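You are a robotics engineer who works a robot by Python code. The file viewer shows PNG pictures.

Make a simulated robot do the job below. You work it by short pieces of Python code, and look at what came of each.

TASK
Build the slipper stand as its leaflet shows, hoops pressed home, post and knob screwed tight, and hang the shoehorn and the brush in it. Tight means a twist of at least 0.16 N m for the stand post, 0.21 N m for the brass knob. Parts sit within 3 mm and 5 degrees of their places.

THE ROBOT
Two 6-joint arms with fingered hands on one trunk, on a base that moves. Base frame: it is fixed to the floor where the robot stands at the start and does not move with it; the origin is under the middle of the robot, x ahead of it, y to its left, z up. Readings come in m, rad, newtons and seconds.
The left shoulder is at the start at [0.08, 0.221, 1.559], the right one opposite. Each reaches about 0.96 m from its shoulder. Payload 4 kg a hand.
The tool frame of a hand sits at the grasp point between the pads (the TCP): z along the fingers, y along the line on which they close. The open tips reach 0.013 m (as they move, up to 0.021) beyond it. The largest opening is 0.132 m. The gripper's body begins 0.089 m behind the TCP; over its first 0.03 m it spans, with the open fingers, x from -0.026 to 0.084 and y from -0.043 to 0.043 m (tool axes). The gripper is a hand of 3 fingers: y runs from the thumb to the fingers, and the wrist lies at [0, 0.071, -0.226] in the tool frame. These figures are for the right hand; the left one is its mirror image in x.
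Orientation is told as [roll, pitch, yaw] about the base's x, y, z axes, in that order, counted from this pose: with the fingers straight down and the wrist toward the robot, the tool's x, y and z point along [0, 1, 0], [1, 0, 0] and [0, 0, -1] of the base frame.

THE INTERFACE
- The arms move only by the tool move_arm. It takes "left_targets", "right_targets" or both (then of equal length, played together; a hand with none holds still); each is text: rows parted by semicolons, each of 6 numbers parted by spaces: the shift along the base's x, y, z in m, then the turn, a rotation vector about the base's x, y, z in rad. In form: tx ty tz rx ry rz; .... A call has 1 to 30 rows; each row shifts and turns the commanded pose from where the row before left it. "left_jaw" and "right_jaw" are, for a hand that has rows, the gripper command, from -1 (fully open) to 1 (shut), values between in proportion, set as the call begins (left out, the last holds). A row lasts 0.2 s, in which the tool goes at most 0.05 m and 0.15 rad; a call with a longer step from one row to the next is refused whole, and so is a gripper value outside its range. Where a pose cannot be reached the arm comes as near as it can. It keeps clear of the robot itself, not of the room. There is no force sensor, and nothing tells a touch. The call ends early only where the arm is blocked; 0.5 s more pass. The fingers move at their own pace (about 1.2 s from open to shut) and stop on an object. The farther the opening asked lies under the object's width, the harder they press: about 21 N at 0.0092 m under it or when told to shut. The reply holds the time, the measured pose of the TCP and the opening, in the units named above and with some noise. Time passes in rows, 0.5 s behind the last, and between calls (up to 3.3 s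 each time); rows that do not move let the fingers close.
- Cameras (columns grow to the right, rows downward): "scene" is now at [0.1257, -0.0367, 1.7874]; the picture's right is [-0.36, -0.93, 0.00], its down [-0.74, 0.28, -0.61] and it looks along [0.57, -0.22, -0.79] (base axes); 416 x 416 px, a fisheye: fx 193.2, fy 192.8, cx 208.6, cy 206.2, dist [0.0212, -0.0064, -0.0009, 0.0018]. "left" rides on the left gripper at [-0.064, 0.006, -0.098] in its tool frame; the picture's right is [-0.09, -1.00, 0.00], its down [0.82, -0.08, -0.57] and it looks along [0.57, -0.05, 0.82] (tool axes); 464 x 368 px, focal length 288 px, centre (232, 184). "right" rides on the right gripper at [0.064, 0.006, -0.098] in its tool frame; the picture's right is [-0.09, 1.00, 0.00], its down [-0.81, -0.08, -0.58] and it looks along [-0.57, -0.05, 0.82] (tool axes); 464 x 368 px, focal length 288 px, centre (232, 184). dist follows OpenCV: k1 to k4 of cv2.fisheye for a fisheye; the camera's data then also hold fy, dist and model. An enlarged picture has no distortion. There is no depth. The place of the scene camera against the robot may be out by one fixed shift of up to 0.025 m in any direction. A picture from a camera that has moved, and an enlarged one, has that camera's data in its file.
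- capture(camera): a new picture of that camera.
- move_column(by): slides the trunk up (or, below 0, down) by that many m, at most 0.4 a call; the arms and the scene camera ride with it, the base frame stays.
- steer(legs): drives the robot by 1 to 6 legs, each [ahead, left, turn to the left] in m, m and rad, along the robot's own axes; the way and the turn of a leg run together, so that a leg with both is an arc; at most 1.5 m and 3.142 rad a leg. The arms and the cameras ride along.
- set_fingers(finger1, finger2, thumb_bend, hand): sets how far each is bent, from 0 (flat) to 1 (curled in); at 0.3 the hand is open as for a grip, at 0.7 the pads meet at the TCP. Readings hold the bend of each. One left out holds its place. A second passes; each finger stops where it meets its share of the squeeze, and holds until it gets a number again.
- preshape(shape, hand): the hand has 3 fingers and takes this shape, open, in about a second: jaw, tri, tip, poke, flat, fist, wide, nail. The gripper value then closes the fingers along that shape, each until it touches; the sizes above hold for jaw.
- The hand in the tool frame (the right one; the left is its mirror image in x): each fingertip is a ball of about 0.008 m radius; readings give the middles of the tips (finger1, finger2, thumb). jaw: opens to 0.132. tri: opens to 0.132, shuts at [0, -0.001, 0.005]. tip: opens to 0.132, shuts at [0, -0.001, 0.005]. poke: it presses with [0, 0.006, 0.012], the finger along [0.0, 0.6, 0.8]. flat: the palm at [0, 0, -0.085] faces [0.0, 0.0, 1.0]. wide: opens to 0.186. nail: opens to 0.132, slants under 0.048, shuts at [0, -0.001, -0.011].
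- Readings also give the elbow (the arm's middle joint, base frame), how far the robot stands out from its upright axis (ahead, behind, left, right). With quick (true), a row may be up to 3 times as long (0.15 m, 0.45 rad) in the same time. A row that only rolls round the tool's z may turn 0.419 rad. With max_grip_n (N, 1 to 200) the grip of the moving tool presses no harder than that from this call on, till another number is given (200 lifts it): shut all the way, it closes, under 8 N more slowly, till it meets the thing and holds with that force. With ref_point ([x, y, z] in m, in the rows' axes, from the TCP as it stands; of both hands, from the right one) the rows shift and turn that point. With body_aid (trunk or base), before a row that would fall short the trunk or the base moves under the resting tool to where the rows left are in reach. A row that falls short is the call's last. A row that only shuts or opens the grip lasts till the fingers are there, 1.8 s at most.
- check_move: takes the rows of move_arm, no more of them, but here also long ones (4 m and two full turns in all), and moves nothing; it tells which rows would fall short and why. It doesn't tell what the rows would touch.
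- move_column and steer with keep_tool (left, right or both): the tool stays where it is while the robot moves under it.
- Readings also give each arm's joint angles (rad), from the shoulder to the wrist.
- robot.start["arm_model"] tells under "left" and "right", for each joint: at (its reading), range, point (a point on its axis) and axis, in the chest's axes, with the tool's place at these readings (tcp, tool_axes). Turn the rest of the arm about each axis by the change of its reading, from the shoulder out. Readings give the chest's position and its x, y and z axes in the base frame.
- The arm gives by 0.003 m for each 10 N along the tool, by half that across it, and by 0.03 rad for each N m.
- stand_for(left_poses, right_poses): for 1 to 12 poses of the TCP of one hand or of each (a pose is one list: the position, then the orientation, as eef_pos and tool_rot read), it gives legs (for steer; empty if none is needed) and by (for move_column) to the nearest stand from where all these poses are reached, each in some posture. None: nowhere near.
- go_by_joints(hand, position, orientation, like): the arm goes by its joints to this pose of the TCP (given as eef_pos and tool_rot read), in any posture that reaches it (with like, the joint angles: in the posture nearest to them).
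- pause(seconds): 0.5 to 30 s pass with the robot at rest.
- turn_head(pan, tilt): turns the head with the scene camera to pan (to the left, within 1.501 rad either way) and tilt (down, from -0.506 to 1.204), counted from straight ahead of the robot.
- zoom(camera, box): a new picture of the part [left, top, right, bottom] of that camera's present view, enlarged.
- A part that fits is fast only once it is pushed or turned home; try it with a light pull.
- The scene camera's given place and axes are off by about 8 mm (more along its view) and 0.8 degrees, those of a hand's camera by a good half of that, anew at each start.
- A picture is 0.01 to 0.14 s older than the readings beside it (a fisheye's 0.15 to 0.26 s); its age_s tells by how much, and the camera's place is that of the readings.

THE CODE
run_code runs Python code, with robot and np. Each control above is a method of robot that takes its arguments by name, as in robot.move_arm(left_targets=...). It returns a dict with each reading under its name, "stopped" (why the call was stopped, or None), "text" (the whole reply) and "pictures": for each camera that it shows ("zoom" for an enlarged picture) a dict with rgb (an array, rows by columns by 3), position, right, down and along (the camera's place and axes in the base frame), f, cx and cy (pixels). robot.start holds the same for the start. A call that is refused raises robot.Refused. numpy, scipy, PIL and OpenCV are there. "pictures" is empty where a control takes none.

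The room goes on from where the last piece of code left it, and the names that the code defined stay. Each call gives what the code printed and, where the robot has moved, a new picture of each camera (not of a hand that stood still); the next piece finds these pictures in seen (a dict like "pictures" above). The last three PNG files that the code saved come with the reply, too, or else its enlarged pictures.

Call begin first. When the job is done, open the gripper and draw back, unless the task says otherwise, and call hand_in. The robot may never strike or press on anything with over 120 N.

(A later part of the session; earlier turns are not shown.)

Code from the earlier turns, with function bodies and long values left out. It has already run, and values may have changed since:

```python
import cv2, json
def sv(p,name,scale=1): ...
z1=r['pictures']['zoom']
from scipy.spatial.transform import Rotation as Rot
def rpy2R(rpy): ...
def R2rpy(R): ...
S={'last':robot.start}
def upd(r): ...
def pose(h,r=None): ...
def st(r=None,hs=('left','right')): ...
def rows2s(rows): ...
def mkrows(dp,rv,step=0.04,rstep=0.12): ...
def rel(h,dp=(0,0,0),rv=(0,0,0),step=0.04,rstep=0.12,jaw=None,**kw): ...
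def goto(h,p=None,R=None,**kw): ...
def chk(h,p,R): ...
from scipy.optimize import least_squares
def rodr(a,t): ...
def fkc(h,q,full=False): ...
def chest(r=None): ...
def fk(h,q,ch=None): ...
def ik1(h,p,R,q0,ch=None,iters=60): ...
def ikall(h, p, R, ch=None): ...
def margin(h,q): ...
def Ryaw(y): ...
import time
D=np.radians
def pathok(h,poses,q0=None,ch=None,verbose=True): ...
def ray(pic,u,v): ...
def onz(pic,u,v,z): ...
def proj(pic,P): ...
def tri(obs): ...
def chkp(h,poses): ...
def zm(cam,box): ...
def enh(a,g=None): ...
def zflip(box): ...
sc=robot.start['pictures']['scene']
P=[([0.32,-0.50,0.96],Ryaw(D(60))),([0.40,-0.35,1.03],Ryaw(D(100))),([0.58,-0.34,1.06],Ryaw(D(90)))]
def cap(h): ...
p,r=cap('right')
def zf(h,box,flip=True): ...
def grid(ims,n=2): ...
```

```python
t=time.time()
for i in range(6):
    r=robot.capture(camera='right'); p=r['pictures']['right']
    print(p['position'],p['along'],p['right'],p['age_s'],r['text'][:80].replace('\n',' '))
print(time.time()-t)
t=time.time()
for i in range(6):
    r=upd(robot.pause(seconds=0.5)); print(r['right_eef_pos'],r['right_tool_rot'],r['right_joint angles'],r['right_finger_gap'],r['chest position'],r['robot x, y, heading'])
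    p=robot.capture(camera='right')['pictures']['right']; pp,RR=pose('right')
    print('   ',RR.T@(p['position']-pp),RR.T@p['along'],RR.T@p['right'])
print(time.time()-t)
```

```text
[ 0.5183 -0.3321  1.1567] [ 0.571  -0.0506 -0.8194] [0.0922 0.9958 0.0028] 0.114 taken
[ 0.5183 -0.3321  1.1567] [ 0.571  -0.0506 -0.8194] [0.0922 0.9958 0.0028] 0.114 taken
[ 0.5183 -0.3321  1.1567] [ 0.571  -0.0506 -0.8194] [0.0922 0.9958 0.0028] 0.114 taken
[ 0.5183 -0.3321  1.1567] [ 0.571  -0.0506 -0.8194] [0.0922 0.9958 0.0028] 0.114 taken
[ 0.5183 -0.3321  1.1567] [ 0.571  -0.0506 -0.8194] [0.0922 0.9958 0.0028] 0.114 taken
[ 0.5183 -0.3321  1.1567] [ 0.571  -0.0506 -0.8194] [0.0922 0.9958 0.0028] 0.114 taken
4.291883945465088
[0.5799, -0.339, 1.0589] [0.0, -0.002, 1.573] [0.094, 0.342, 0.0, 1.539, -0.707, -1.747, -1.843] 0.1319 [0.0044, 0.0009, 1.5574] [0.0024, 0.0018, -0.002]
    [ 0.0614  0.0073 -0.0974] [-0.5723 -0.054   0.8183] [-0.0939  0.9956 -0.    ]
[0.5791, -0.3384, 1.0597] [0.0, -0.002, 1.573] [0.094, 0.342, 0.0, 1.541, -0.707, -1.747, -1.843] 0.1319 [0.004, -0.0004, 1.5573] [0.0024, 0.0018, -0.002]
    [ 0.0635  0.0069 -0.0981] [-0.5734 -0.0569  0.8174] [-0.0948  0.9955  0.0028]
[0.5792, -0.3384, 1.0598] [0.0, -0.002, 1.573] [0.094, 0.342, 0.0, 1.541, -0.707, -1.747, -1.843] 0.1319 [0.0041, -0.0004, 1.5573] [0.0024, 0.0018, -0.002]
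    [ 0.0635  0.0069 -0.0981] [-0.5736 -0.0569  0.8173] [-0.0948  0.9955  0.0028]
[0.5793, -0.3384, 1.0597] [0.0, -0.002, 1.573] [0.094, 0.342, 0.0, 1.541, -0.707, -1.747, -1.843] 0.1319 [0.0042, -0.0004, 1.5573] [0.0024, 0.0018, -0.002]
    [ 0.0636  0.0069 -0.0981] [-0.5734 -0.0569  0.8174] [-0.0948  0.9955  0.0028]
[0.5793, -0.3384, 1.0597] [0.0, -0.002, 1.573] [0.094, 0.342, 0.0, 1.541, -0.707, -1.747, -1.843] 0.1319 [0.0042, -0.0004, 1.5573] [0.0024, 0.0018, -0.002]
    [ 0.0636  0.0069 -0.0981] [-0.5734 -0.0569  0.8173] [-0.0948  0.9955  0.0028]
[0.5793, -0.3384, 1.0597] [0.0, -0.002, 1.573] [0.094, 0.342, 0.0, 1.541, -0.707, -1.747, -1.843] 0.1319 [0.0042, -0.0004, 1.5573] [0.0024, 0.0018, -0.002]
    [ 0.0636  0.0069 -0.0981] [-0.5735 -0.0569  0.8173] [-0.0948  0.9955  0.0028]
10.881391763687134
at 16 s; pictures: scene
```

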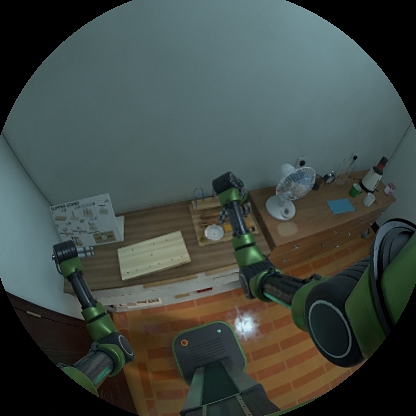

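```python
CAMP={'left':np.array([-0.064,0.006,-0.098]),'right':np.array([0.064,0.006,-0.098])}
CAMA={'left':np.array([0.5734,-0.055,0.8174]),'right':np.array([-0.5734,-0.055,0.8174])}
def lookp(h,T,R,dist): return np.array(T)-R@(CAMP[h]+CAMA[h]*dist)
def settle(s=1.0): return upd(robot.pause(seconds=s))
def gop(h,P,**kw):
    t=chkp(h,P)
    if 'fall short' in t: print('NOT MOVED',t); return False
    for p,R in P:
        r=goto(h,p,R,**kw)
        if r['stopped']: return False
    return True
BC=np.array([0.63,0.125,0.807])
R=Ryaw(D(-90)); 
print(lookp('left',BC,R,0.33))
gop('left',[([0.55,0.25,1.04],R),(lookp('left',BC,R,0.33),R)]); settle(); st()
p,_=cap('left'); sv(enh(p['rgb']),'a.png',2)
```

```text
[0.5048 0.1128 0.9787]
left [0.5085, 0.1155, 0.9782] [0.0, 0.003, -1.569] gap 0.1319 q [-0.394, 0.213, 0.0, 1.478, -0.686, -1.915, -1.337]
right [0.5802, -0.338, 1.0584] [0.0, -0.004, 1.573] gap 0.1319 q [0.094, 0.342, 0.0, 1.541, -0.707, -1.747, -1.843]
t 21.3 stopped None base [0.0024, 0.0018, -0.002] chest [0.004, 0.0003, 1.5584]
at 21 s; pictures: scene, left, a.png
```

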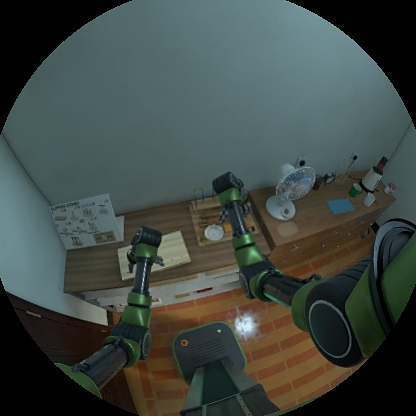

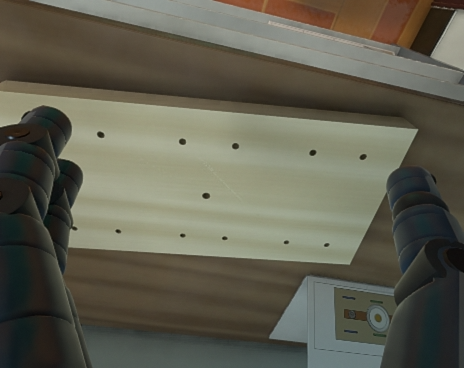

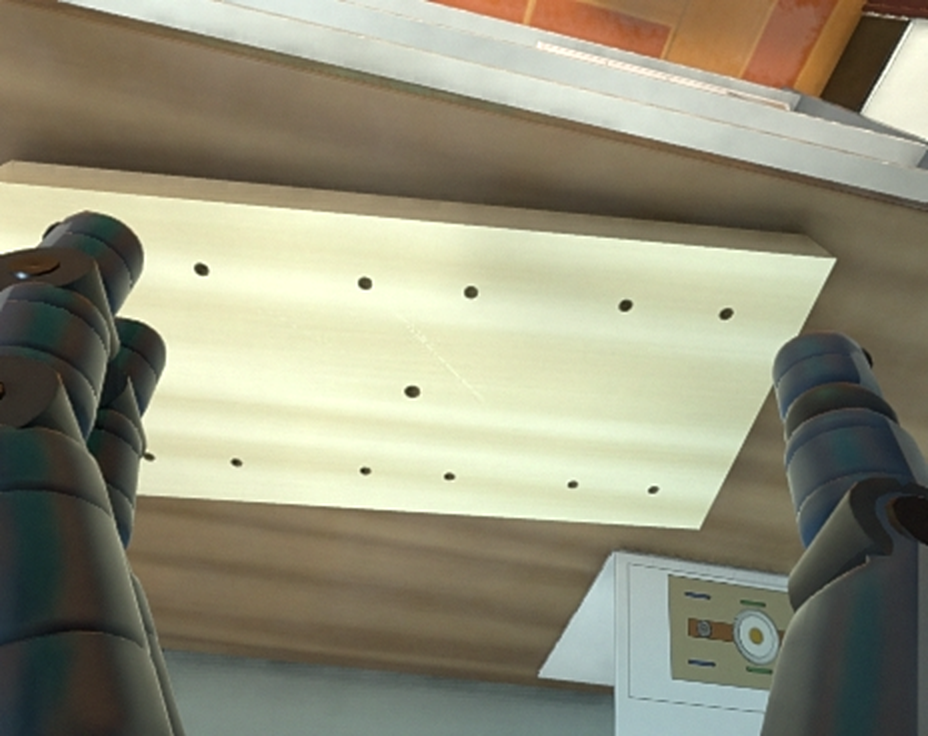

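```python
CMD={h:pose(h) for h in('left','right')}
def sync(h): CMD[h]=pose(h)
def rel(h,dp=(0,0,0),rv=(0,0,0),step=0.04,rstep=0.12,jaw=None,**kw):
    rows=mkrows(dp,rv,step,rstep); r=None
    for i in range(0,len(rows),30):
        a={h+'_targets':rows2s(rows[i:i+30])}
        if jaw is not None: a[h+'_jaw']=jaw
        r=upd(robot.move_arm(**a,**kw))
        if r['stopped']:
            print('STOPPED',r['stopped']); sync(h); return r
    p,R=CMD[h]; CMD[h]=(p+np.array(dp,float),Rot.from_rotvec(np.array(rv,float)).as_matrix()@R)
    return r
def goto(h,p=None,R=None,**kw):
    p0,Rc=CMD[h]
    dp=np.zeros(3) if p is None else np.array(p)-p0
    rv=np.zeros(3) if R is None else Rot.from_matrix(R@Rc.T).as_rotvec()
    return rel(h,dp,rv,**kw)
def err(h):
    p,R=pose(h); pc,Rc=CMD[h]; return np.round((p-pc)*1000,1),np.round(Rot.from_matrix(R@Rc.T).as_rotvec()*1000,1)
def chkp(h,poses):
    pc,Rc=CMD[h]; rows=[]
    for p,R in poses:
        rows.append(np.r_[np.array(p)-pc,Rot.from_matrix(R@Rc.T).as_rotvec()]); pc,Rc=np.array(p),R
    return robot.check_move(**{h+'_targets':rows2s(rows)})['text']
pts=[(100.5,134.5),(182.5,141.5),(235.5,146),(313,152.5),(363,157),(206,195.5),(118,231),(182.5,235.5),(224.5,238),(286.5,242),(326.5,245)]
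for uv in pts: print(onz(p,*uv,0.807))
z=zm('left',[167,165,244,226]); print({k:v for k,v in z.items() if k!='rgb'})
z_=zm('left',[170,115,247,176])
sv(np.hstack([z['rgb'],z_['rgb']]),'a.png',1.5)
```

```text
[ 0.5845 -0.0111  0.807 ]
[0.5845 0.0719 0.807 ]
[0.5844 0.127  0.807 ]
[0.5842 0.2097 0.807 ]
[0.5845 0.2646 0.807 ]
[0.6526 0.0993 0.807 ]
[ 0.7211 -0.0111  0.807 ]
[0.7215 0.0717 0.807 ]
[0.7209 0.1267 0.807 ]
[0.7206 0.2097 0.807 ]
[0.7212 0.2645 0.807 ]
{'position': array([0.4443, 0.1089, 1.0751]), 'right': array([-0.0971,  0.9953,  0.0027]), 'down': array([0.8124, 0.0776, 0.5779]), 'along': array([ 0.5749,  0.0584, -0.8161]), 'f': 1732.5, 'cx': 391.7, 'cy': 114.7, 'age_s': 0.112}
at 21 s; pictures: a.png
```

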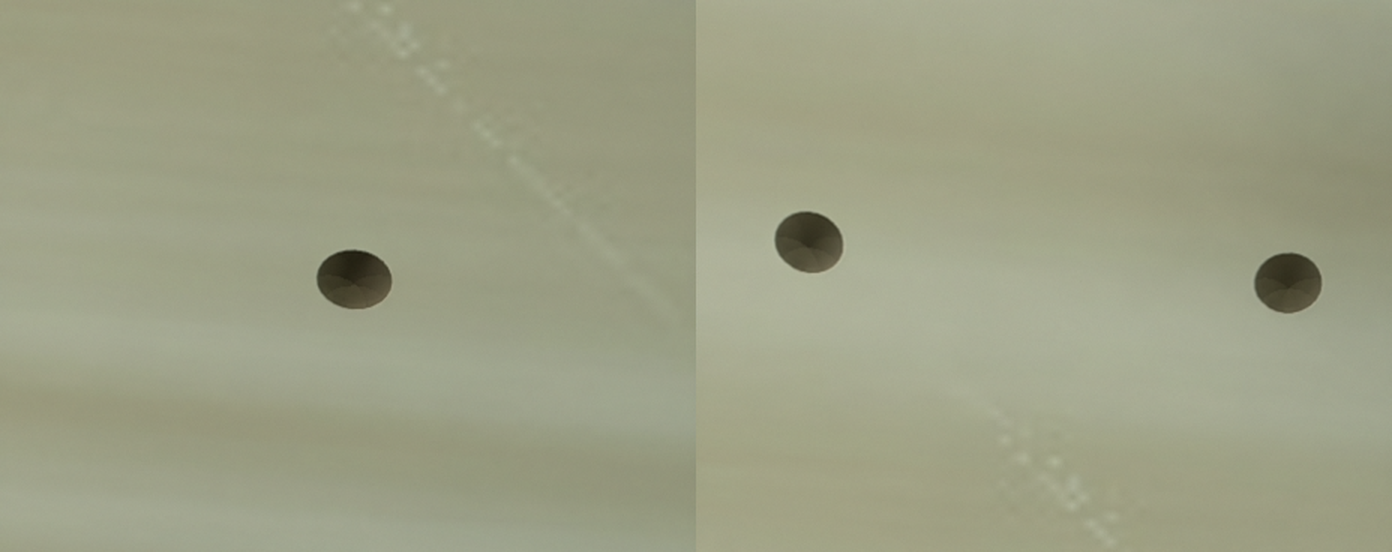

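```python
from scipy import ndimage as ndi
HOFF=[(0,0)]+[(sx*0.0683,y) for sx in(-1,1) for y in(-0.165,-0.110,-0.0275,0.0275,0.110,0.165)]
HW=np.array([[0.6527+a,0.0993+b,0.807] for a,b in HOFF])
def blobs(rgb,amin,amax,ratio=0.68):
    g=rgb.astype(float).mean(2); k=int(np.sqrt(amax)*1.6)|1
    bg=cv2.morphologyEx(cv2.GaussianBlur(g,(0,0),1.0),cv2.MORPH_CLOSE,np.ones((k,k),np.uint8))
    m=g<ratio*bg; lab,n=ndi.label(m); out=[]
    for i,s in enumerate(ndi.find_objects(lab)):
        mm=ndi.binary_fill_holes(lab[s]==i+1); a=mm.sum()
        if a<amin or a>amax: continue
        if s[0].start==0 or s[1].start==0 or s[0].stop==g.shape[0] or s[1].stop==g.shape[1]: continue
        yy,xx=np.nonzero(mm); ev=np.linalg.eigvalsh(np.cov(np.c_[xx,yy].T)+np.eye(2)/12)
        fill=a/(4*np.pi*np.sqrt(ev.prod()))
        if fill<0.93 or ev[1]/ev[0]>9: continue
        out.append((xx.mean()+s[1].start+0.5,yy.mean()+s[0].start+0.5,a,4*np.sqrt(ev[1])))
    return out
def boxat(u,v,w=92.8):
    h=w*368/464; l=np.clip(u-w/2,0,464-w); t=np.clip(v-h/2,0,368-h); return [round(l),round(t),round(l+w),round(t+h)]
def camR(p):
    M=np.array([p['right'],p['down'],p['along']]).T; U,_,Vt=np.linalg.svd(M); return U@Vt
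def seeholes(h,W=None,fix=lambda h,p:p,tol=12):
    W=HW if W is None else W
    p,_=cap(h); uv=proj(fix(h,p),W); obs={}; done=set()
    for i,(u,v) in enumerate(uv):
        if i in done or not(4<u<460 and 4<v<364): continue
        z=zm(h,boxat(u,v,116)); zz=fix(h,z); uz=proj(zz,W); s=z['f']/p['f']
        for j in range(len(W)):
            if j in obs or not(20<uz[j,0]<444 and 20<uz[j,1]<348) and j!=i: continue
            d=(W[j]-zz['position'])@zz['along']; dia=0.007*z['f']/d
            B=blobs(z['rgb'],0.2*dia**2,1.6*dia**2)
            B=[b for b in B if np.hypot(b[0]-uz[j,0],b[1]-uz[j,1])<tol*s]
            if len(B)==1:
                b=B[0]; obs[j]=((b[0]-z['cx'])/z['f'],(b[1]-z['cy'])/z['f'],b[3]*d/z['f']); done.add(j)
    return dict(h=h,pos=np.array(p['position']),R=camR(p),obs=obs,tool=pose(h),q=S['last'][h+'_joint angles'],rgb=p['rgb'])
VIEWS=[]
v=seeholes('left'); VIEWS.append(v); print({k:np.round(x,4) for k,x in v['obs'].items()})
BC=HW[0]
def Rt(yaw,tx=0,ty=0): return Rot.from_rotvec([D(tx),D(ty),0]).as_matrix()@Ryaw(D(yaw))
for yaw,tx,ty,d in [(-125,0,0,0.27),(-160,0,0,0.30),(-160,-20,0,0.24),(-120,0,25,0.26),(-90,0,0,0.22),(-55,0,-10,0.28),(-20,0,-15,0.28)]:
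    R=Rt(yaw,tx,ty); P=lookp('left',BC,R,d)
    print(yaw,tx,ty,d,P,chkp('left',[(P,R)])[:60])
```

```text
{0: array([-0.0898,  0.0413,  0.0097]), 9: array([-0.1713,  0.1794,  0.0079]), 2: array([-0.4564, -0.171 ,  0.0085]), 3: array([-0.1721, -0.1469,  0.0079]), 4: array([ 0.0122, -0.1313,  0.0078]), 5: array([ 0.2814, -0.1086,  0.0081]), 6: array([ 0.4561, -0.0937,  0.0084]), 8: array([-0.3955,  0.1647,  0.0081]), 10: array([-0.0251,  0.189 ,  0.0076]), 11: array([0.1895, 0.2031, 0.0079]), 12: array([0.3296, 0.2122, 0.0081])}
-125 0 0 0.27 [0.5732 0.1441 0.9297] every row is in reach
left fingertips at the last pose, as n
-160 0 0 0.3 [0.6059 0.1972 0.9542] every row is in reach
left fingertips at the last pose, as n
-160 -20 0 0.24 [0.6208 0.1956 0.8764] every row is in reach
left fingertips at the last pose, as n
-120 0 25 0.26 [0.6306 0.1347 0.9437] left hand would fall short: row 1 (row 1: the arm is stretch
-90 0 0 0.22 [0.5906 0.0932 0.8888] every row is in reach
left fingertips at the last pose, as n
-55 0 -10 0.28 [0.5574 0.0362 0.9231] every row is in reach
left fingertips at the last pose, as n
-20 0 -15 0.28 [0.5955 0.0054 0.9272] every row is in reach
left fingertips at the last pose, as n
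at 21 s; pictures: scene, 073_zoom.png, 074_zoom.png, 075_zoom.png
```

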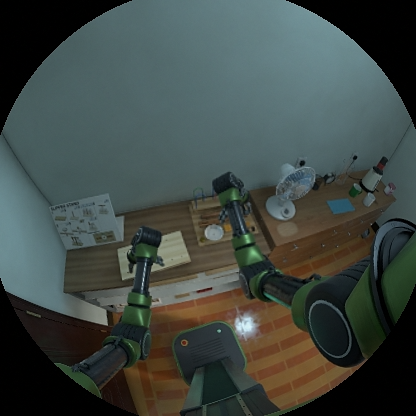

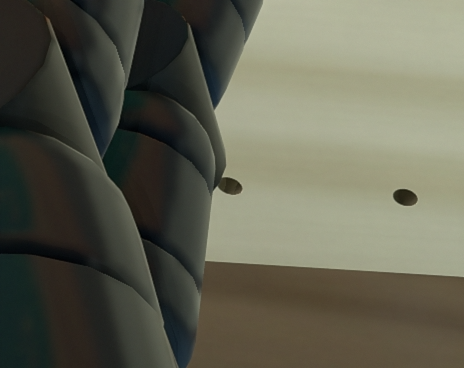

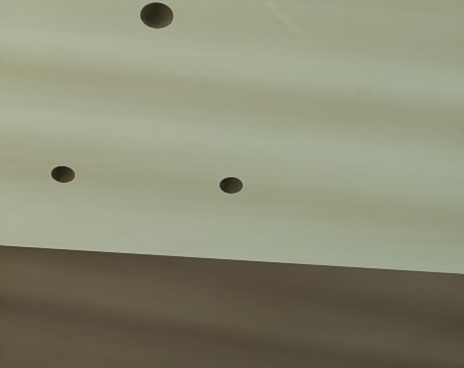

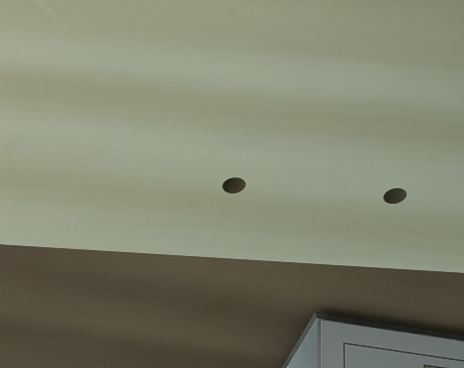

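```python
def dummy(): sv(np.zeros((8,8,3),np.uint8),'none.png')
for yaw,tx,ty,d in [(-125,0,0,0.27),(-160,0,0,0.31),(-160,-20,0,0.27),(-125,15,-15,0.26),(-90,0,0,0.22),(-55,0,-10,0.28),(-20,0,-15,0.28),(-90,0,-20,0.30)]:
    R=Rt(yaw,tx,ty); P=lookp('left',BC,R,d)
    if gop('left',[(P,R)]):
        settle(1.5); v=seeholes('left'); VIEWS.append(v); print(yaw,P,len(v['obs']),err('left'))
dummy()
```

```text
-125 [0.5732 0.1441 0.9297] 8 (array([ 0.7, -3.8, -0.9]), array([-1.7, -2.5,  6.7]))
-160 [0.6034 0.2024 0.9624] 0 (array([-0.6, -5.7, -1.9]), array([ 0.1, -3.2,  6.5]))
-160 [0.6133 0.2186 0.8941] 3 (array([ 0.4, -2. ,  0.2]), array([-0.7,  0.6,  6.1]))
-125 [0.55   0.1131 0.9055] 10 (array([-1. , -3.4, -1.5]), array([ 0.2, -0.9,  2. ]))
-90 [0.5906 0.0932 0.8888] 7 (array([-1.3, -3.7, -2.2]), array([3. , 3. , 5.8]))
-55 [0.5574 0.0362 0.9231] 0 (array([-0.5, -1.9,  0.5]), array([-0.4,  0.2,  6.1]))
-20 [0.5955 0.0054 0.9272] 0 (array([-1.6, -3.2,  1.1]), array([0.2, 1.7, 4.3]))
-90 [0.5008 0.0888 0.9084] 9 (array([-0.6, -3.8,  1.1]), array([-1. , -1.9,  4.8]))
at 49 s; pictures: scene, left, none.png
```

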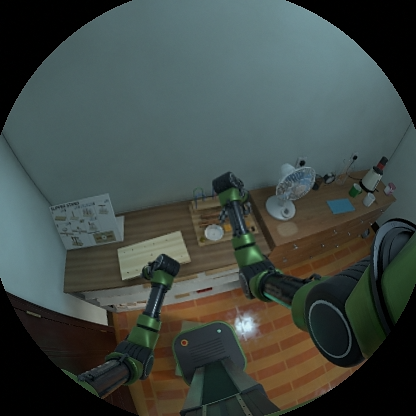

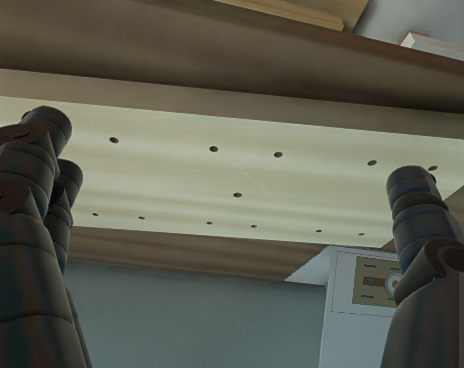

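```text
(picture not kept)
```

```python
CAL={'left':np.zeros(6),'right':np.zeros(6)}
def applycal(pos,R,c): return pos+R@c[:3], R@Rot.from_rotvec(c[3:]).as_matrix()
def fixp(h,p):
    if h not in CAL: return p
    pos,R=applycal(np.array(p['position']),camR(p),CAL[h]); q=dict(p)
    q.update(position=pos,right=R[:,0],down=R[:,1],along=R[:,2]); return q
def boardpts(b):
    x,y,z,th,a,y1,y2,y3=b
    off=np.array([(0,0)]+[(sx*a,yy) for sx in(-1,1) for yy in(-y3,-y2,-y1,y1,y2,y3)])
    c,s=np.cos(th),np.sin(th)
    return np.c_[x+c*off[:,0]-s*off[:,1],y+s*off[:,0]+c*off[:,1],np.full(13,z)]
def ba(views,b0,perview=True,sp=0.0004,sr=0.001):
    views=[v for v in views if len(v['obs'])>0]
    def res(x):
        W=boardpts(x[:8]); cal={'left':x[8:14],'right':x[14:20]}; out=[]
        for k,v in enumerate(views):
            pos,R=applycal(v['pos'],v['R'],cal[v['h']])
            if perview:
                e=x[20+6*k:26+6*k]; pos,R=applycal(pos,R,e); out+=list(e[:3]/sp)+list(e[3:]/sr)
            for j,o in v['obs'].items():
                d=R.T@(W[j]-pos); out+=[(d[0]/d[2]-o[0])/0.0003,(d[1]/d[2]-o[1])/0.0003]
        for h in cal: out+=list(cal[h][:3]/0.005)+list(cal[h][3:]/0.008)
        return np.array(out)
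    x0=np.r_[b0,CAL['left'],CAL['right'],np.zeros(6*len(views) if perview else 0)]
    s=least_squares(res,x0,loss='soft_l1',f_scale=2,x_scale=1e-3)
    cov=np.linalg.inv(s.jac.T@s.jac); sd=np.sqrt(np.diag(cov))
    return s,sd,views
B0=np.array([0.6527,0.0993,0.807,0,0.0683,0.0275,0.110,0.165])
s,sd,vs=ba(VIEWS,B0)
print(s.x[:8],sd[:8]);print(s.x[8:14],sd[8:14]);print(np.sqrt(np.mean(s.fun**2)));print(s.x[20:].reshape(-1,6)*1000)
```

```text
[0.6519 0.1026 0.8076 0.0132 0.0618 0.0249 0.0996 0.1494] [0.0009 0.0014 0.0013 0.0023 0.0003 0.0001 0.0005 0.0008]
[-0.0017 -0.0009  0.031  -0.0001  0.0094 -0.01  ] [0.0014 0.001  0.0018 0.0006 0.0016 0.0017]
6.404371490197909
[[-0.7195  1.5523  0.4786 -0.0913 -0.9807  0.3229]
 [10.399  -1.0908 -0.8187  0.5704  1.0907 -0.3721]
 [-0.3414 10.9683 24.336  -0.8568  0.7106  0.2234]
 [ 0.1358 -6.4307 -0.4379  0.6923 -0.5249 -0.3388]
 [-0.9713  1.6551  0.1997 -0.0241 -0.4419 -0.1959]
 [ 0.6929 -8.0296 -0.4422 -0.271   0.3355  0.2082]]
at 49 s; pictures: none, as the robot has not moved
```

```python
def vpic(v,c=None):
    pos,R=applycal(v['pos'],v['R'],np.zeros(6) if c is None else c)
    return dict(position=pos,right=R[:,0],down=R[:,1],along=R[:,2],f=287.5,cx=232.,cy=184.)
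def draw(rgb,uv,col=(255,0,0),r=3,scale=1):
    a=np.ascontiguousarray(rgb).copy()
    for u,v in np.atleast_2d(uv):
        if abs(u)<5000 and abs(v)<5000: cv2.circle(a,(int(round((u*scale-0.5)*16)),int(round((v*scale-0.5)*16))),int(r*16),col,1,cv2.LINE_AA,4)
    return a
ims=[]
for v in VIEWS:
    a=draw(enh(v['rgb']),proj(vpic(v),HW))
    if v['obs']: a=draw(a,[(232+287.5*o[0],184+287.5*o[1]) for o in v['obs'].values()],(0,0,255),6)
    ims.append(a)
sv(grid(ims,3),'a.png')
```

```text
at 49 s; pictures: a.png
```

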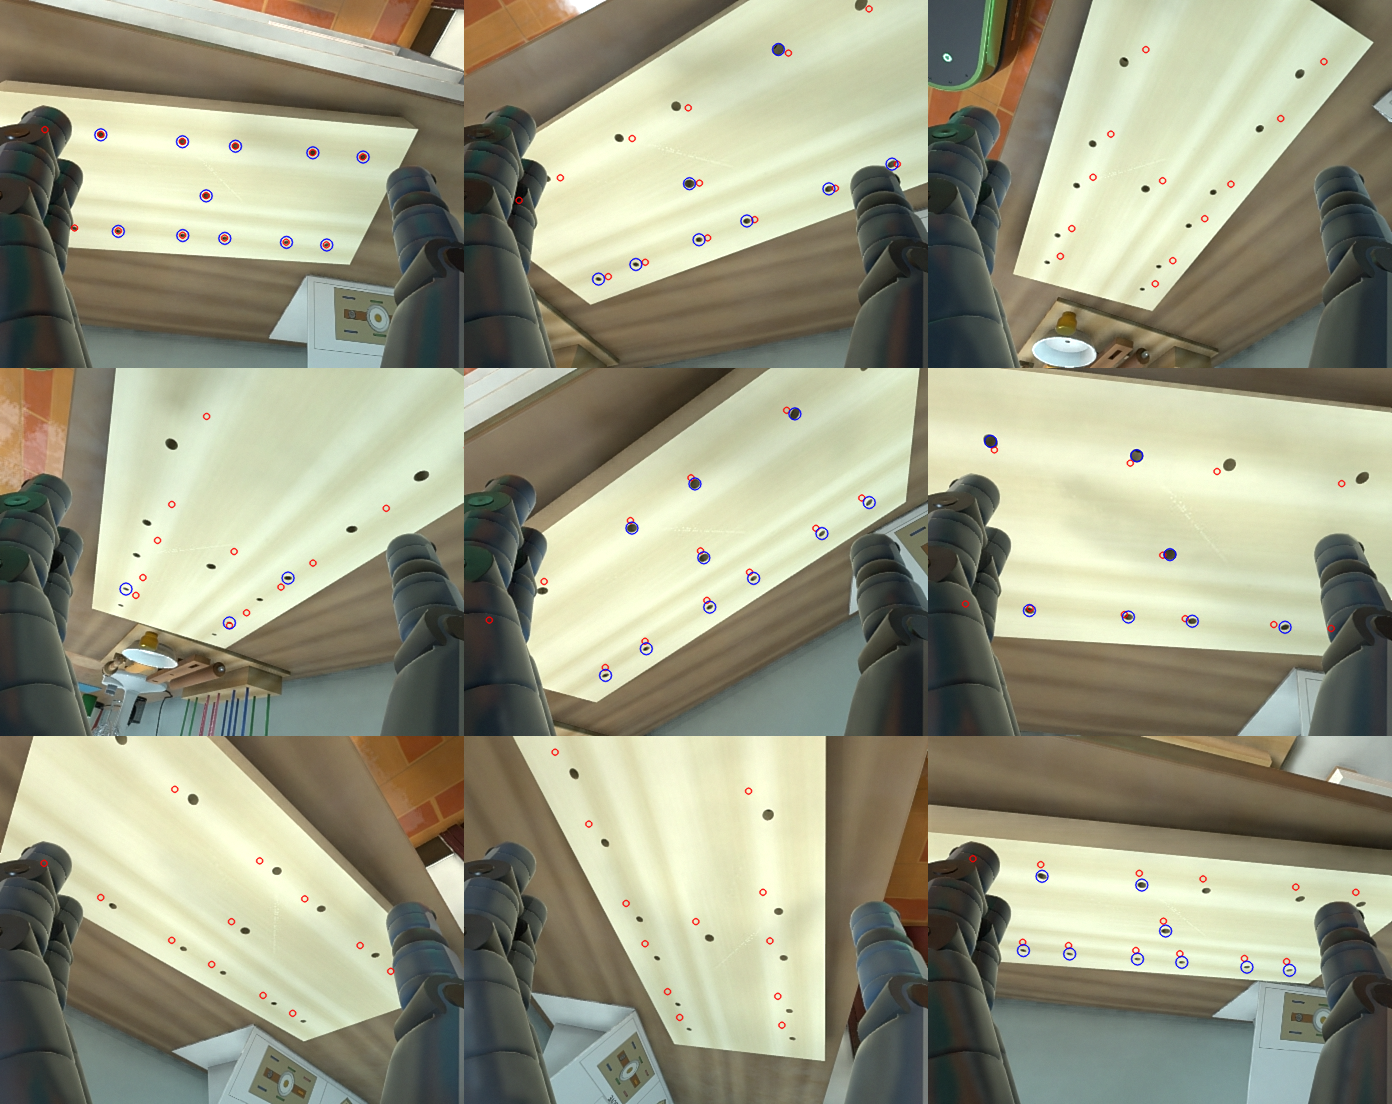

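```python
VIEWS[3]['obs']={}
B0=np.array([0.635,0.0993,0.83,0,0.0618,0.025,0.10,0.15])
s,sd,vs=ba(VIEWS,B0)
print(s.x[:8],sd[:8]);print(s.x[8:14],sd[8:14]);print(np.sqrt(np.mean(s.fun**2)));print(s.x[20:].reshape(-1,6)*1000)
W=boardpts(s.x[:8])
def detect_base(v,W,c):
    pic=vpic(v,c); uv=proj(pic,W); big=cv2.resize(v['rgb'],None,fx=4,fy=4,interpolation=cv2.INTER_CUBIC)
    B=blobs(big,60,4000,0.75); obs={}
    for j,(u,w) in enumerate(uv):
        Bj=[b for b in B if np.hypot(b[0]/4-u,b[1]/4-w)<5]
        if len(Bj)==1: obs[j]=((Bj[0][0]/4-232)/287.5,(Bj[0][1]/4-184)/287.5,0)
    return obs
for k,v in enumerate(VIEWS):
    o=detect_base(v,W,s.x[8:14])
    if v['obs']: print(k,'diff px',np.mean([np.array(o[j][:2])-v['obs'][j][:2] for j in o if j in v['obs']],0)*287.5,np.std([np.array(o[j][:2])-v['obs'][j][:2] for j in o if j in v['obs']],0)*287.5)
    else: v['obs']=o; print(k,len(o))
s,sd,vs=ba(VIEWS,s.x[:8])
print(s.x[:8],sd[:8]);print(s.x[8:14],sd[8:14]);print(np.sqrt(np.mean(s.fun**2)));print(s.x[20:].reshape(-1,6)*1000)
```

```text
[0.6331 0.0996 0.8323 0.0131 0.0619 0.025  0.0999 0.1499] [0.0008 0.0007 0.0012 0.0023 0.0003 0.0001 0.0005 0.0007]
[-0.0035 -0.0003 -0.0003  0.0003  0.0091 -0.0099] [0.0008 0.0007 0.0017 0.0007 0.0016 0.0018]
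0.4153092283876225
[[-0.0202 -0.0484 -0.3282  0.2843 -0.4565  0.4365]
 [ 0.3771  0.2705  0.8552 -0.0618  0.9751 -0.28  ]
 [-0.3321 -0.5534 -0.3305  0.4268 -0.6024 -0.3499]
 [-0.3248 -0.2068 -0.239   0.2918 -0.1202 -0.0362]
 [ 0.2819  0.5355  0.2656 -1.0366  0.3958  0.1003]]
0 diff px [-0.0225 -0.0186] [0.0288 0.0293]
1 diff px [-0.0295  0.0031] [0.0307 0.0437]
2 12
3 12
4 diff px [-0.0471  0.0301] [0.0323 0.0354]
5 diff px [-0.0236 -0.012 ] [0.0165 0.0285]
6 10
7 12
8 diff px [-0.0358  0.0001] [0.0484 0.0406]
[0.6332 0.0993 0.8322 0.0114 0.0619 0.025  0.0999 0.1498] [0.0003 0.0002 0.0008 0.0017 0.0003 0.0001 0.0004 0.0007]
[-0.0035 -0.0003 -0.0001  0.0001  0.0084 -0.0092] [0.0004 0.0005 0.0013 0.0004 0.0012 0.0013]
0.5003755858177638
[[-0.0323 -0.0329 -0.2969  0.435  -0.6495  1.0512]
 [ 0.3796  0.391   0.9452  0.0448  0.7591  0.3642]
 [ 0.3801 -0.2904 -0.1877  0.1284  0.2494 -0.5486]
 [-0.2263  0.1657 -0.0257 -0.5837  0.9218  0.313 ]
 [-0.3135 -0.4868 -0.3247  0.1415 -0.9217  0.0835]
 [-0.4347 -0.245  -0.2888  0.3991 -0.3644  0.5405]
 [-0.9917 -0.2806  0.2363  0.4182 -0.5184 -1.112 ]
 [ 0.7122  0.3031 -0.0249 -0.2146  0.8175 -1.3963]
 [ 0.3328  0.4955  0.2589 -0.8268 -0.1214  0.3215]]
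at 49 s; pictures: none, as the robot has not moved
```

```python
CAL['left']=s.x[8:14].copy(); BRD=s.x[:8].copy(); HW=boardpts(BRD); BC=HW[0]
gop('left',[([0.50,0.20,1.0],Rt(-90,0,-15)),([0.50,0.45,1.05],Rt(-90,0,-15))])
def viewb(h,W=None,tol=9):
    W=HW if W is None else W
    p,_=cap(h); v=dict(h=h,pos=np.array(p['position']),R=camR(p),tool=pose(h),q=S['last'][h+'_joint angles'],rgb=p['rgb'])
    pic=vpic(v,CAL[h]); uv=proj(pic,W); big=cv2.resize(v['rgb'],None,fx=4,fy=4,interpolation=cv2.INTER_CUBIC)
    B=blobs(big,60,6000,0.75); obs={}
    for j,(u,w) in enumerate(uv):
        Bj=[b for b in B if np.hypot(b[0]/4-u,b[1]/4-w)<tol]
        if len(Bj)==1: obs[j]=((Bj[0][0]/4-232)/287.5,(Bj[0][1]/4-184)/287.5,0)
    v['obs']=obs; return v
ims=[]
for yaw,tx,ty,d in [(90,0,0,0.32),(125,0,0,0.27),(160,0,0,0.31),(160,20,0,0.27),(190,0,0,0.3),(125,-15,-15,0.26),(90,0,0,0.22),(55,0,-10,0.28),(90,0,-20,0.30)]:
    R=Rt(yaw,tx,ty); P=lookp('right',BC,R,d)
    if gop('right',[(P,R)]):
        settle(1.5); v=viewb('right'); VIEWS.append(v); print(yaw,P,len(v['obs']),err('right'))
        a=draw(enh(v['rgb']),proj(vpic(v),HW))
        if v['obs']: a=draw(a,[(232+287.5*o[0],184+287.5*o[1]) for o in v['obs'].values()],(0,0,255),6)
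        ims.append(a)
sv(grid(ims,3),'a.png')
```

```text
NOT MOVED right hand would fall short: row 1 (row 1: joint 5 at its end (1 is at the shoulder); short by 0.14 m and 0.0 rad; another posture of the arm reaches the last pose; with body_aid the robot looks for a place from which the rows are in reach)
right fingertips at the last pose, as now bent (base frame): [[0.501, 0.184, 0.991], [0.525, 0.184, 0.991], [0.513, 0.035, 0.992]]
125 [0.5537 0.0544 0.9549] 11 (array([-3.5,  0.8, -1.3]), array([-5.5, -2.6, -0.7]))
160 [ 0.5839 -0.0038  0.9876] 13 (array([-1.4,  0.5,  0.3]), array([-6.5, -6.1, -2.5]))
160 [ 0.5938 -0.02    0.9194] 12 (array([0. , 0.5, 1. ]), array([-1.6, -2.9,  4. ]))
190 [ 0.6416 -0.0089  0.9794] 13 (array([-2. ,  1.1, -0.6]), array([ 2.8, -4.6,  0.1]))
125 [0.5305 0.0855 0.9307] 12 (array([-1.1, -1. , -0.5]), array([-5.1, -0.8, -2.1]))
NOT MOVED right hand would fall short: row 1 (row 1: the arm is stretched; short by 0.033 m and 0.471 rad; the last pose is in reach with the trunk moved by -0.1 m; with body_aid the robot looks for a place from which the rows are in reach)
right fingertips at the last pose, as now bent (base frame): [[0.558, 0.179, 0.909], [0.582, 0.179, 0.909], [0.57, 0.03, 0.911]]
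NOT MOVED right hand would fall short: row 1 (row 1: the arm is stretched; short by 0.059 m and 0.942 rad; the last pose is in reach with the trunk moved by -0.05 m; with body_aid the robot looks for a place from which the rows are in reach)
right fingertips at the last pose, as now bent (base frame): [[0.57, 0.229, 0.949], [0.59, 0.216, 0.952], [0.496, 0.1, 0.937]]
90 [0.4813 0.1098 0.9336] 11 (array([-0.8, -1.9,  0.4]), array([-4. ,  0.1, -2.8]))
at 75 s; pictures: scene, right, left, a.png
```

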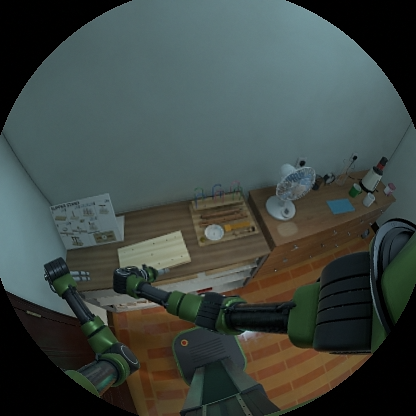

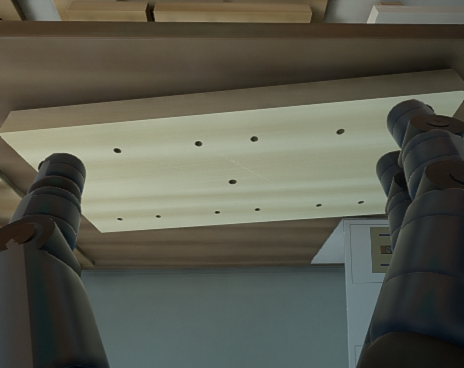

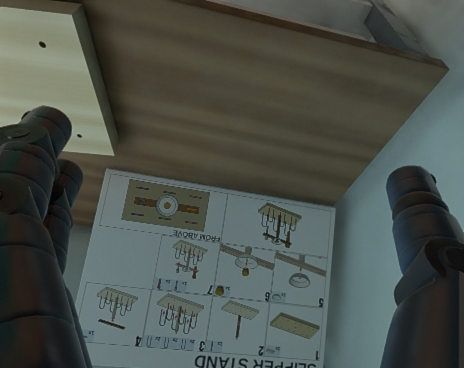

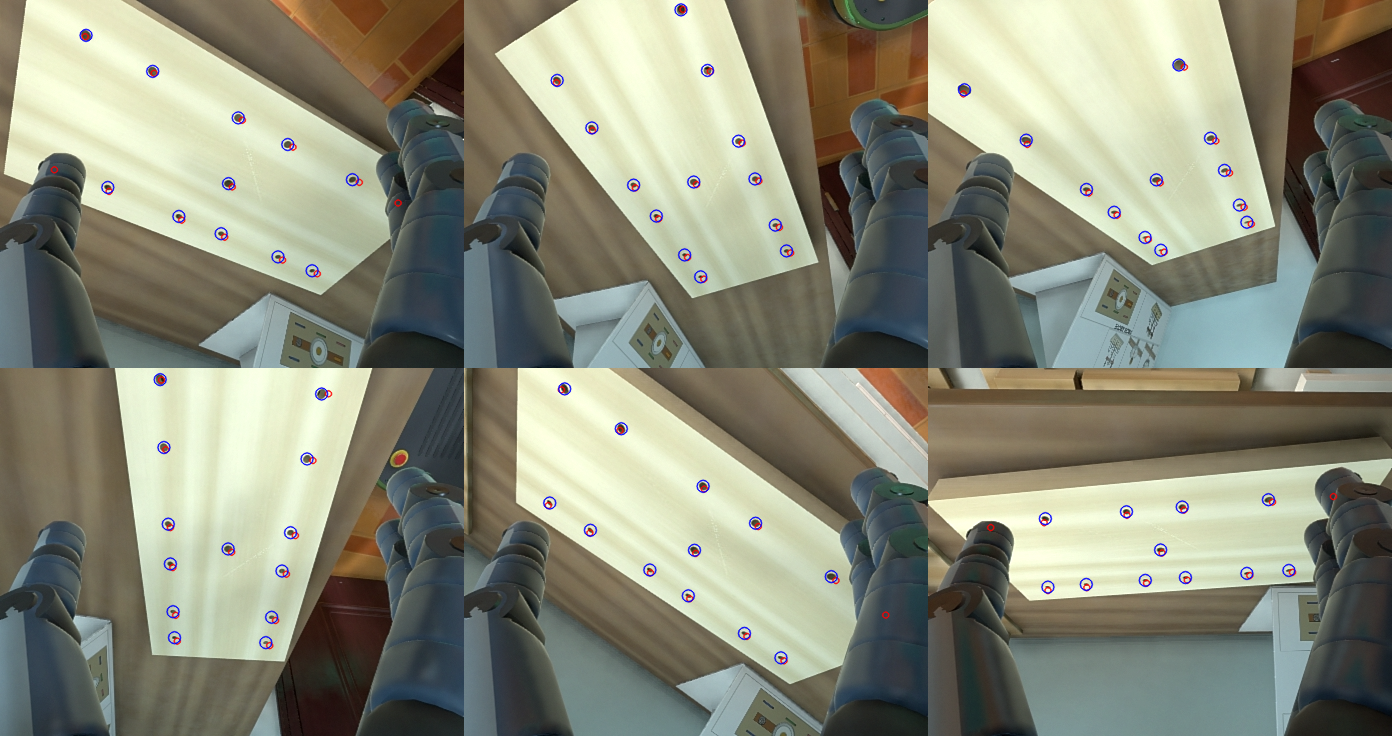

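```python
DIM=np.array([0.062,0.025,0.100,0.150])
def ba(views,b0,sp=0.0005,sr=0.001):
    views=[v for v in views if len(v['obs'])>3]
    def res(x):
        W=boardpts(x[:8]); cal={'left':x[8:14],'right':x[14:20]}; out=[]
        for k,v in enumerate(views):
            pos,R=applycal(v['pos'],v['R'],cal[v['h']])
            e=x[20+6*k:26+6*k]; pos,R=applycal(pos,R,e); out+=list(e[:3]/sp)+list(e[3:]/sr)
            J=list(v['obs']); d=(W[J]-pos)@R; o=np.array([v['obs'][j][:2] for j in J])
            out+=list(((d[:,:2]/d[:,2:]-o)/0.0003).ravel())
        for h in cal: out+=list(cal[h][:3]/0.005)+list(cal[h][3:]/0.008)
        out+=list((x[4:8]-DIM)/0.0001)
        return np.array(out)
    x0=np.r_[b0,CAL['left'],CAL['right'],np.zeros(6*len(views))]
    s=least_squares(res,x0,loss='soft_l1',f_scale=2,x_scale=1e-3)
    cov=np.linalg.inv(s.jac.T@s.jac); sd=np.sqrt(np.diag(cov))
    return s,sd,views
s,sd,vs=ba(VIEWS,BRD)
print(s.x[:8],sd[:8]);print(s.x[8:14],sd[8:14]);print(s.x[14:20],sd[14:20]);print(np.sqrt(np.mean(s.fun**2)));print(s.x[20:].reshape(-1,6)*1000)
CAL['left']=s.x[8:14].copy();CAL['right']=s.x[14:20].copy(); BRD=s.x[:8].copy(); HW=boardpts(BRD); BC=HW[0]
for v in vs:
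    p,R=v['tool']; print(v['h'],R.T@(v['pos']-p)*1000, Rot.from_matrix(R.T@v['R']).as_rotvec())
```

```text
[0.6335 0.0995 0.831  0.0116 0.062  0.025  0.1    0.15  ] [0.0003 0.0002 0.0008 0.0013 0.     0.     0.0001 0.0001]
[-0.0033 -0.001   0.0007  0.      0.0085 -0.0093] [0.0004 0.0005 0.0006 0.0004 0.001  0.0011]
[ 0.0017  0.0052 -0.0048  0.0093  0.0036 -0.0055] [0.0004 0.0006 0.0006 0.0005 0.001  0.0011]
0.5149740560047292
[[-0.0705  0.1064 -0.2211  0.2782 -0.674   1.02  ]
 [ 0.4789  0.4813  1.0302  0.0216  0.8506  0.3577]
 [ 0.5368 -0.3549 -0.3126  0.2493  0.33   -0.5215]
 [ 0.1102 -0.1229 -0.4435 -0.4382  1.0721  0.3782]
 [-0.6872 -0.543  -0.2612  0.1018 -0.8284  0.0876]
 [-0.5036 -0.0531 -0.0618  0.2339 -0.387   0.5204]
 [-1.1354 -0.228   0.3337  0.3702 -0.6246 -1.1428]
 [ 0.5651  0.3705  0.0333 -0.0856  0.6226 -1.4946]
 [ 0.3134  0.328   0.1763 -0.7821 -0.1516  0.3498]
 [ 0.638   0.0369 -0.3808 -0.2663  0.9901  0.0181]
 [-0.1337  0.1223  0.2293  0.2564  0.3628 -0.6162]
 [ 0.4429 -0.2353  0.1306  0.7951  0.1762  2.119 ]
 [ 0.5573  0.3347 -0.474  -0.6386 -0.0048  0.4645]
 [-0.8944 -0.0824  0.6164  0.7009 -0.3929 -0.6599]
 [-0.7777 -0.1197 -0.1385 -0.6955 -1.116  -0.8613]]
left [-64.2118   6.1939 -96.919 ] [-0.465   0.5112 -1.608 ]
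left [-66.4789   6.2413 -99.3999] [-0.4658  0.5082 -1.6068]
left [-64.3128   5.9713 -98.7827] [-0.4648  0.5083 -1.6034]
left [-64.7248   7.4121 -98.4127] [-0.4637  0.5059 -1.6071]
left [-63.8864   6.4805 -99.6477] [-0.462   0.5084 -1.6081]
left [-64.0258   4.4331 -99.0221] [-0.4646  0.5064 -1.606 ]
left [-65.0784   4.6473 -98.456 ] [-0.4627  0.5084 -1.6052]
left [-63.9809   6.0887 -98.1732] [-0.4648  0.5082 -1.6049]
left [-65.3293   5.5136 -98.2474] [-0.4628  0.5051 -1.6053]
right [ 63.4351   4.2878 -97.6641] [-0.4614 -0.5102  1.6067]
right [ 63.8613   4.691  -97.986 ] [-0.4644 -0.5074  1.6064]
right [ 63.9573   4.8651 -97.9309] [-0.4641 -0.5089  1.6065]
right [ 64.5349   4.4322 -97.4526] [-0.4627 -0.5064  1.6056]
right [ 64.091    6.2937 -99.0125] [-0.465  -0.508   1.6062]
right [ 64.1563   5.5583 -97.7547] [-0.4632 -0.5051  1.606 ]
at 75 s; pictures: none, as the robot has not moved
```

```python
def pnp(v,W=None):
    W=HW if W is None else W
    pos,R=applycal(v['pos'],v['R'],CAL[v['h']]); J=list(v['obs']); o=np.array([v['obs'][j][:2] for j in J])
    def res(e):
        p2,R2=pos+e[:3],Rot.from_rotvec(e[3:]).as_matrix()@R; d=(W[J]-p2)@R2; return ((d[:,:2]/d[:,2:]-o)).ravel()*287.5
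    s=least_squares(res,np.zeros(6),x_scale=1e-3); return pos+s.x[:3],Rot.from_rotvec(s.x[3:]).as_matrix()@R,np.sqrt(np.mean(s.fun**2))
TC={h:(np.array([sg*0.064,0.0058,-0.098]),Rot.from_rotvec([-0.4638,-sg*0.5078,sg*1.606]).as_matrix()) for h,sg in(('left',-1),('right',1))}
def tool_from_given(h,pos,R):
    Rt_=R@TC[h][1].T; return pos-Rt_@TC[h][0],Rt_
def tool_from_true(h,pos,R):
    Rg=R@Rot.from_rotvec(CAL[h][3:]).as_matrix().T; return tool_from_given(h,pos-Rg@CAL[h][:3],Rg)
R=Rt(140); P=lookp('right',BC,R,0.28); gop('right',[(P,R)])
for i in range(8):
    r=S['last']; v=viewb('right'); a,b,e=pnp(v)
    print(r['time'],'read',(pose('right')[0]-P)*1000,'cam',(tool_from_given('right',v['pos'],v['R'])[0]-P)*1000,'pnp',np.round((tool_from_true('right',a,b)[0]-P)*1000,2),r['chest position'],round(e,3))
    settle(0.5)
dummy()
```

```text
76.7 read [0.4548 0.2455 0.1636] cam [ 0.9074 -0.005   0.4456] pnp [ 0.52 -0.23 -0.5 ] [0.0043, 0.0017, 1.5577] 0.033
77.2 read [0.2548 0.1455 0.1636] cam [ 1.2322  0.9255 -0.081 ] pnp [ 0.56 -0.24 -0.01] [0.0041, 0.0017, 1.5577] 0.032
77.7 read [0.1548 0.2455 0.1636] cam [1.072  1.0223 0.0363] pnp [ 0.48 -0.13 -0.  ] [0.0039, 0.0018, 1.5577] 0.037
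78.2 read [0.1548 0.2455 0.1636] cam [ 1.0685  1.0191 -0.0669] pnp [ 0.53 -0.15 -0.03] [0.004, 0.0018, 1.5577] 0.031
78.7 read [0.1548 0.2455 0.1636] cam [ 1.067   1.0245 -0.0651] pnp [ 0.58 -0.16 -0.  ] [0.004, 0.0018, 1.5577] 0.028
79.2 read [0.1548 0.2455 0.1636] cam [1.0734 1.0209 0.0363] pnp [ 0.59 -0.18  0.01] [0.004, 0.0018, 1.5577] 0.032
79.7 read [0.1548 0.2455 0.1636] cam [ 1.0694  1.0141 -0.0687] pnp [ 0.6  -0.19  0.01] [0.004, 0.0018, 1.5577] 0.028
80.2 read [0.1548 0.2455 0.1636] cam [ 1.065   1.0225 -0.0669] pnp [ 0.56 -0.15 -0.  ] [0.004, 0.0018, 1.5577] 0.032
at 81 s; pictures: scene, right, none.png
```

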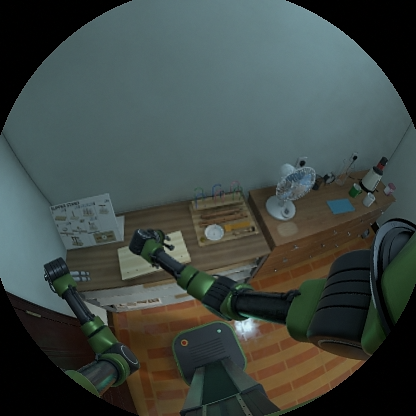

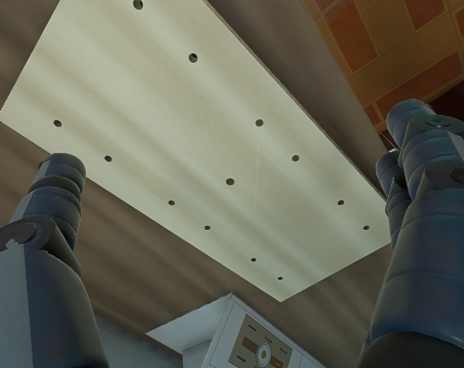

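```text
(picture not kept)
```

```python
def capf(h):
    p,_=cap(h); return fixp(h,p)
def zmf(h,box): return fixp(h,zm(h,box))
def big(h,n=2):
    # stitched n-times enlarged picture
    W_,H_=464//n,368//n; p=capf(h); rows=[]
    for i in range(n):
        rows.append(np.hstack([zm(h,[j*W_,i*H_,(j+1)*W_,(i+1)*H_])['rgb'] for j in range(n)]))
    q=dict(p); q['rgb']=np.vstack(rows); q['f']=p['f']*n; q['cx']=232.*n; q['cy']=184.*n; return q
TV=[]
TT=np.array([0.70,-0.33,0.83])
for yaw,tx,ty,d in [(120,0,0,0.36),(90,0,0,0.36),(55,0,-5,0.38)]:
    R=Rt(yaw,tx,ty); P=lookp('right',TT,R,d)
    if gop('right',[(P,R)]):
        settle(1.0); TV.append(big('right')); print(P)
for i,t in enumerate(TV): sv(t,'t%d.png'%i)
```

```text
[ 0.5698 -0.3893  1.0263]
[ 0.5576 -0.3162  1.0263]
NOT MOVED right hand would fall short: row 1 (row 1: joint 5 at its end (1 is at the shoulder); short by 0.025 m and 0.175 rad; no clear posture reaches the last pose from here; it does with the base 0.0 m ahead and 0.1 to the left; it does with the tool turned by [0.209, -0.157, 0.017] rad about the base axes; with body_aid the robot looks for a place from which the rows are in reach)
right fingertips at the last pose, as now bent (base frame): [[0.597, -0.164, 1.03], [0.617, -0.177, 1.031], [0.522, -0.292, 1.025]]
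at 88 s; pictures: scene, right, t0.png, t1.png
```

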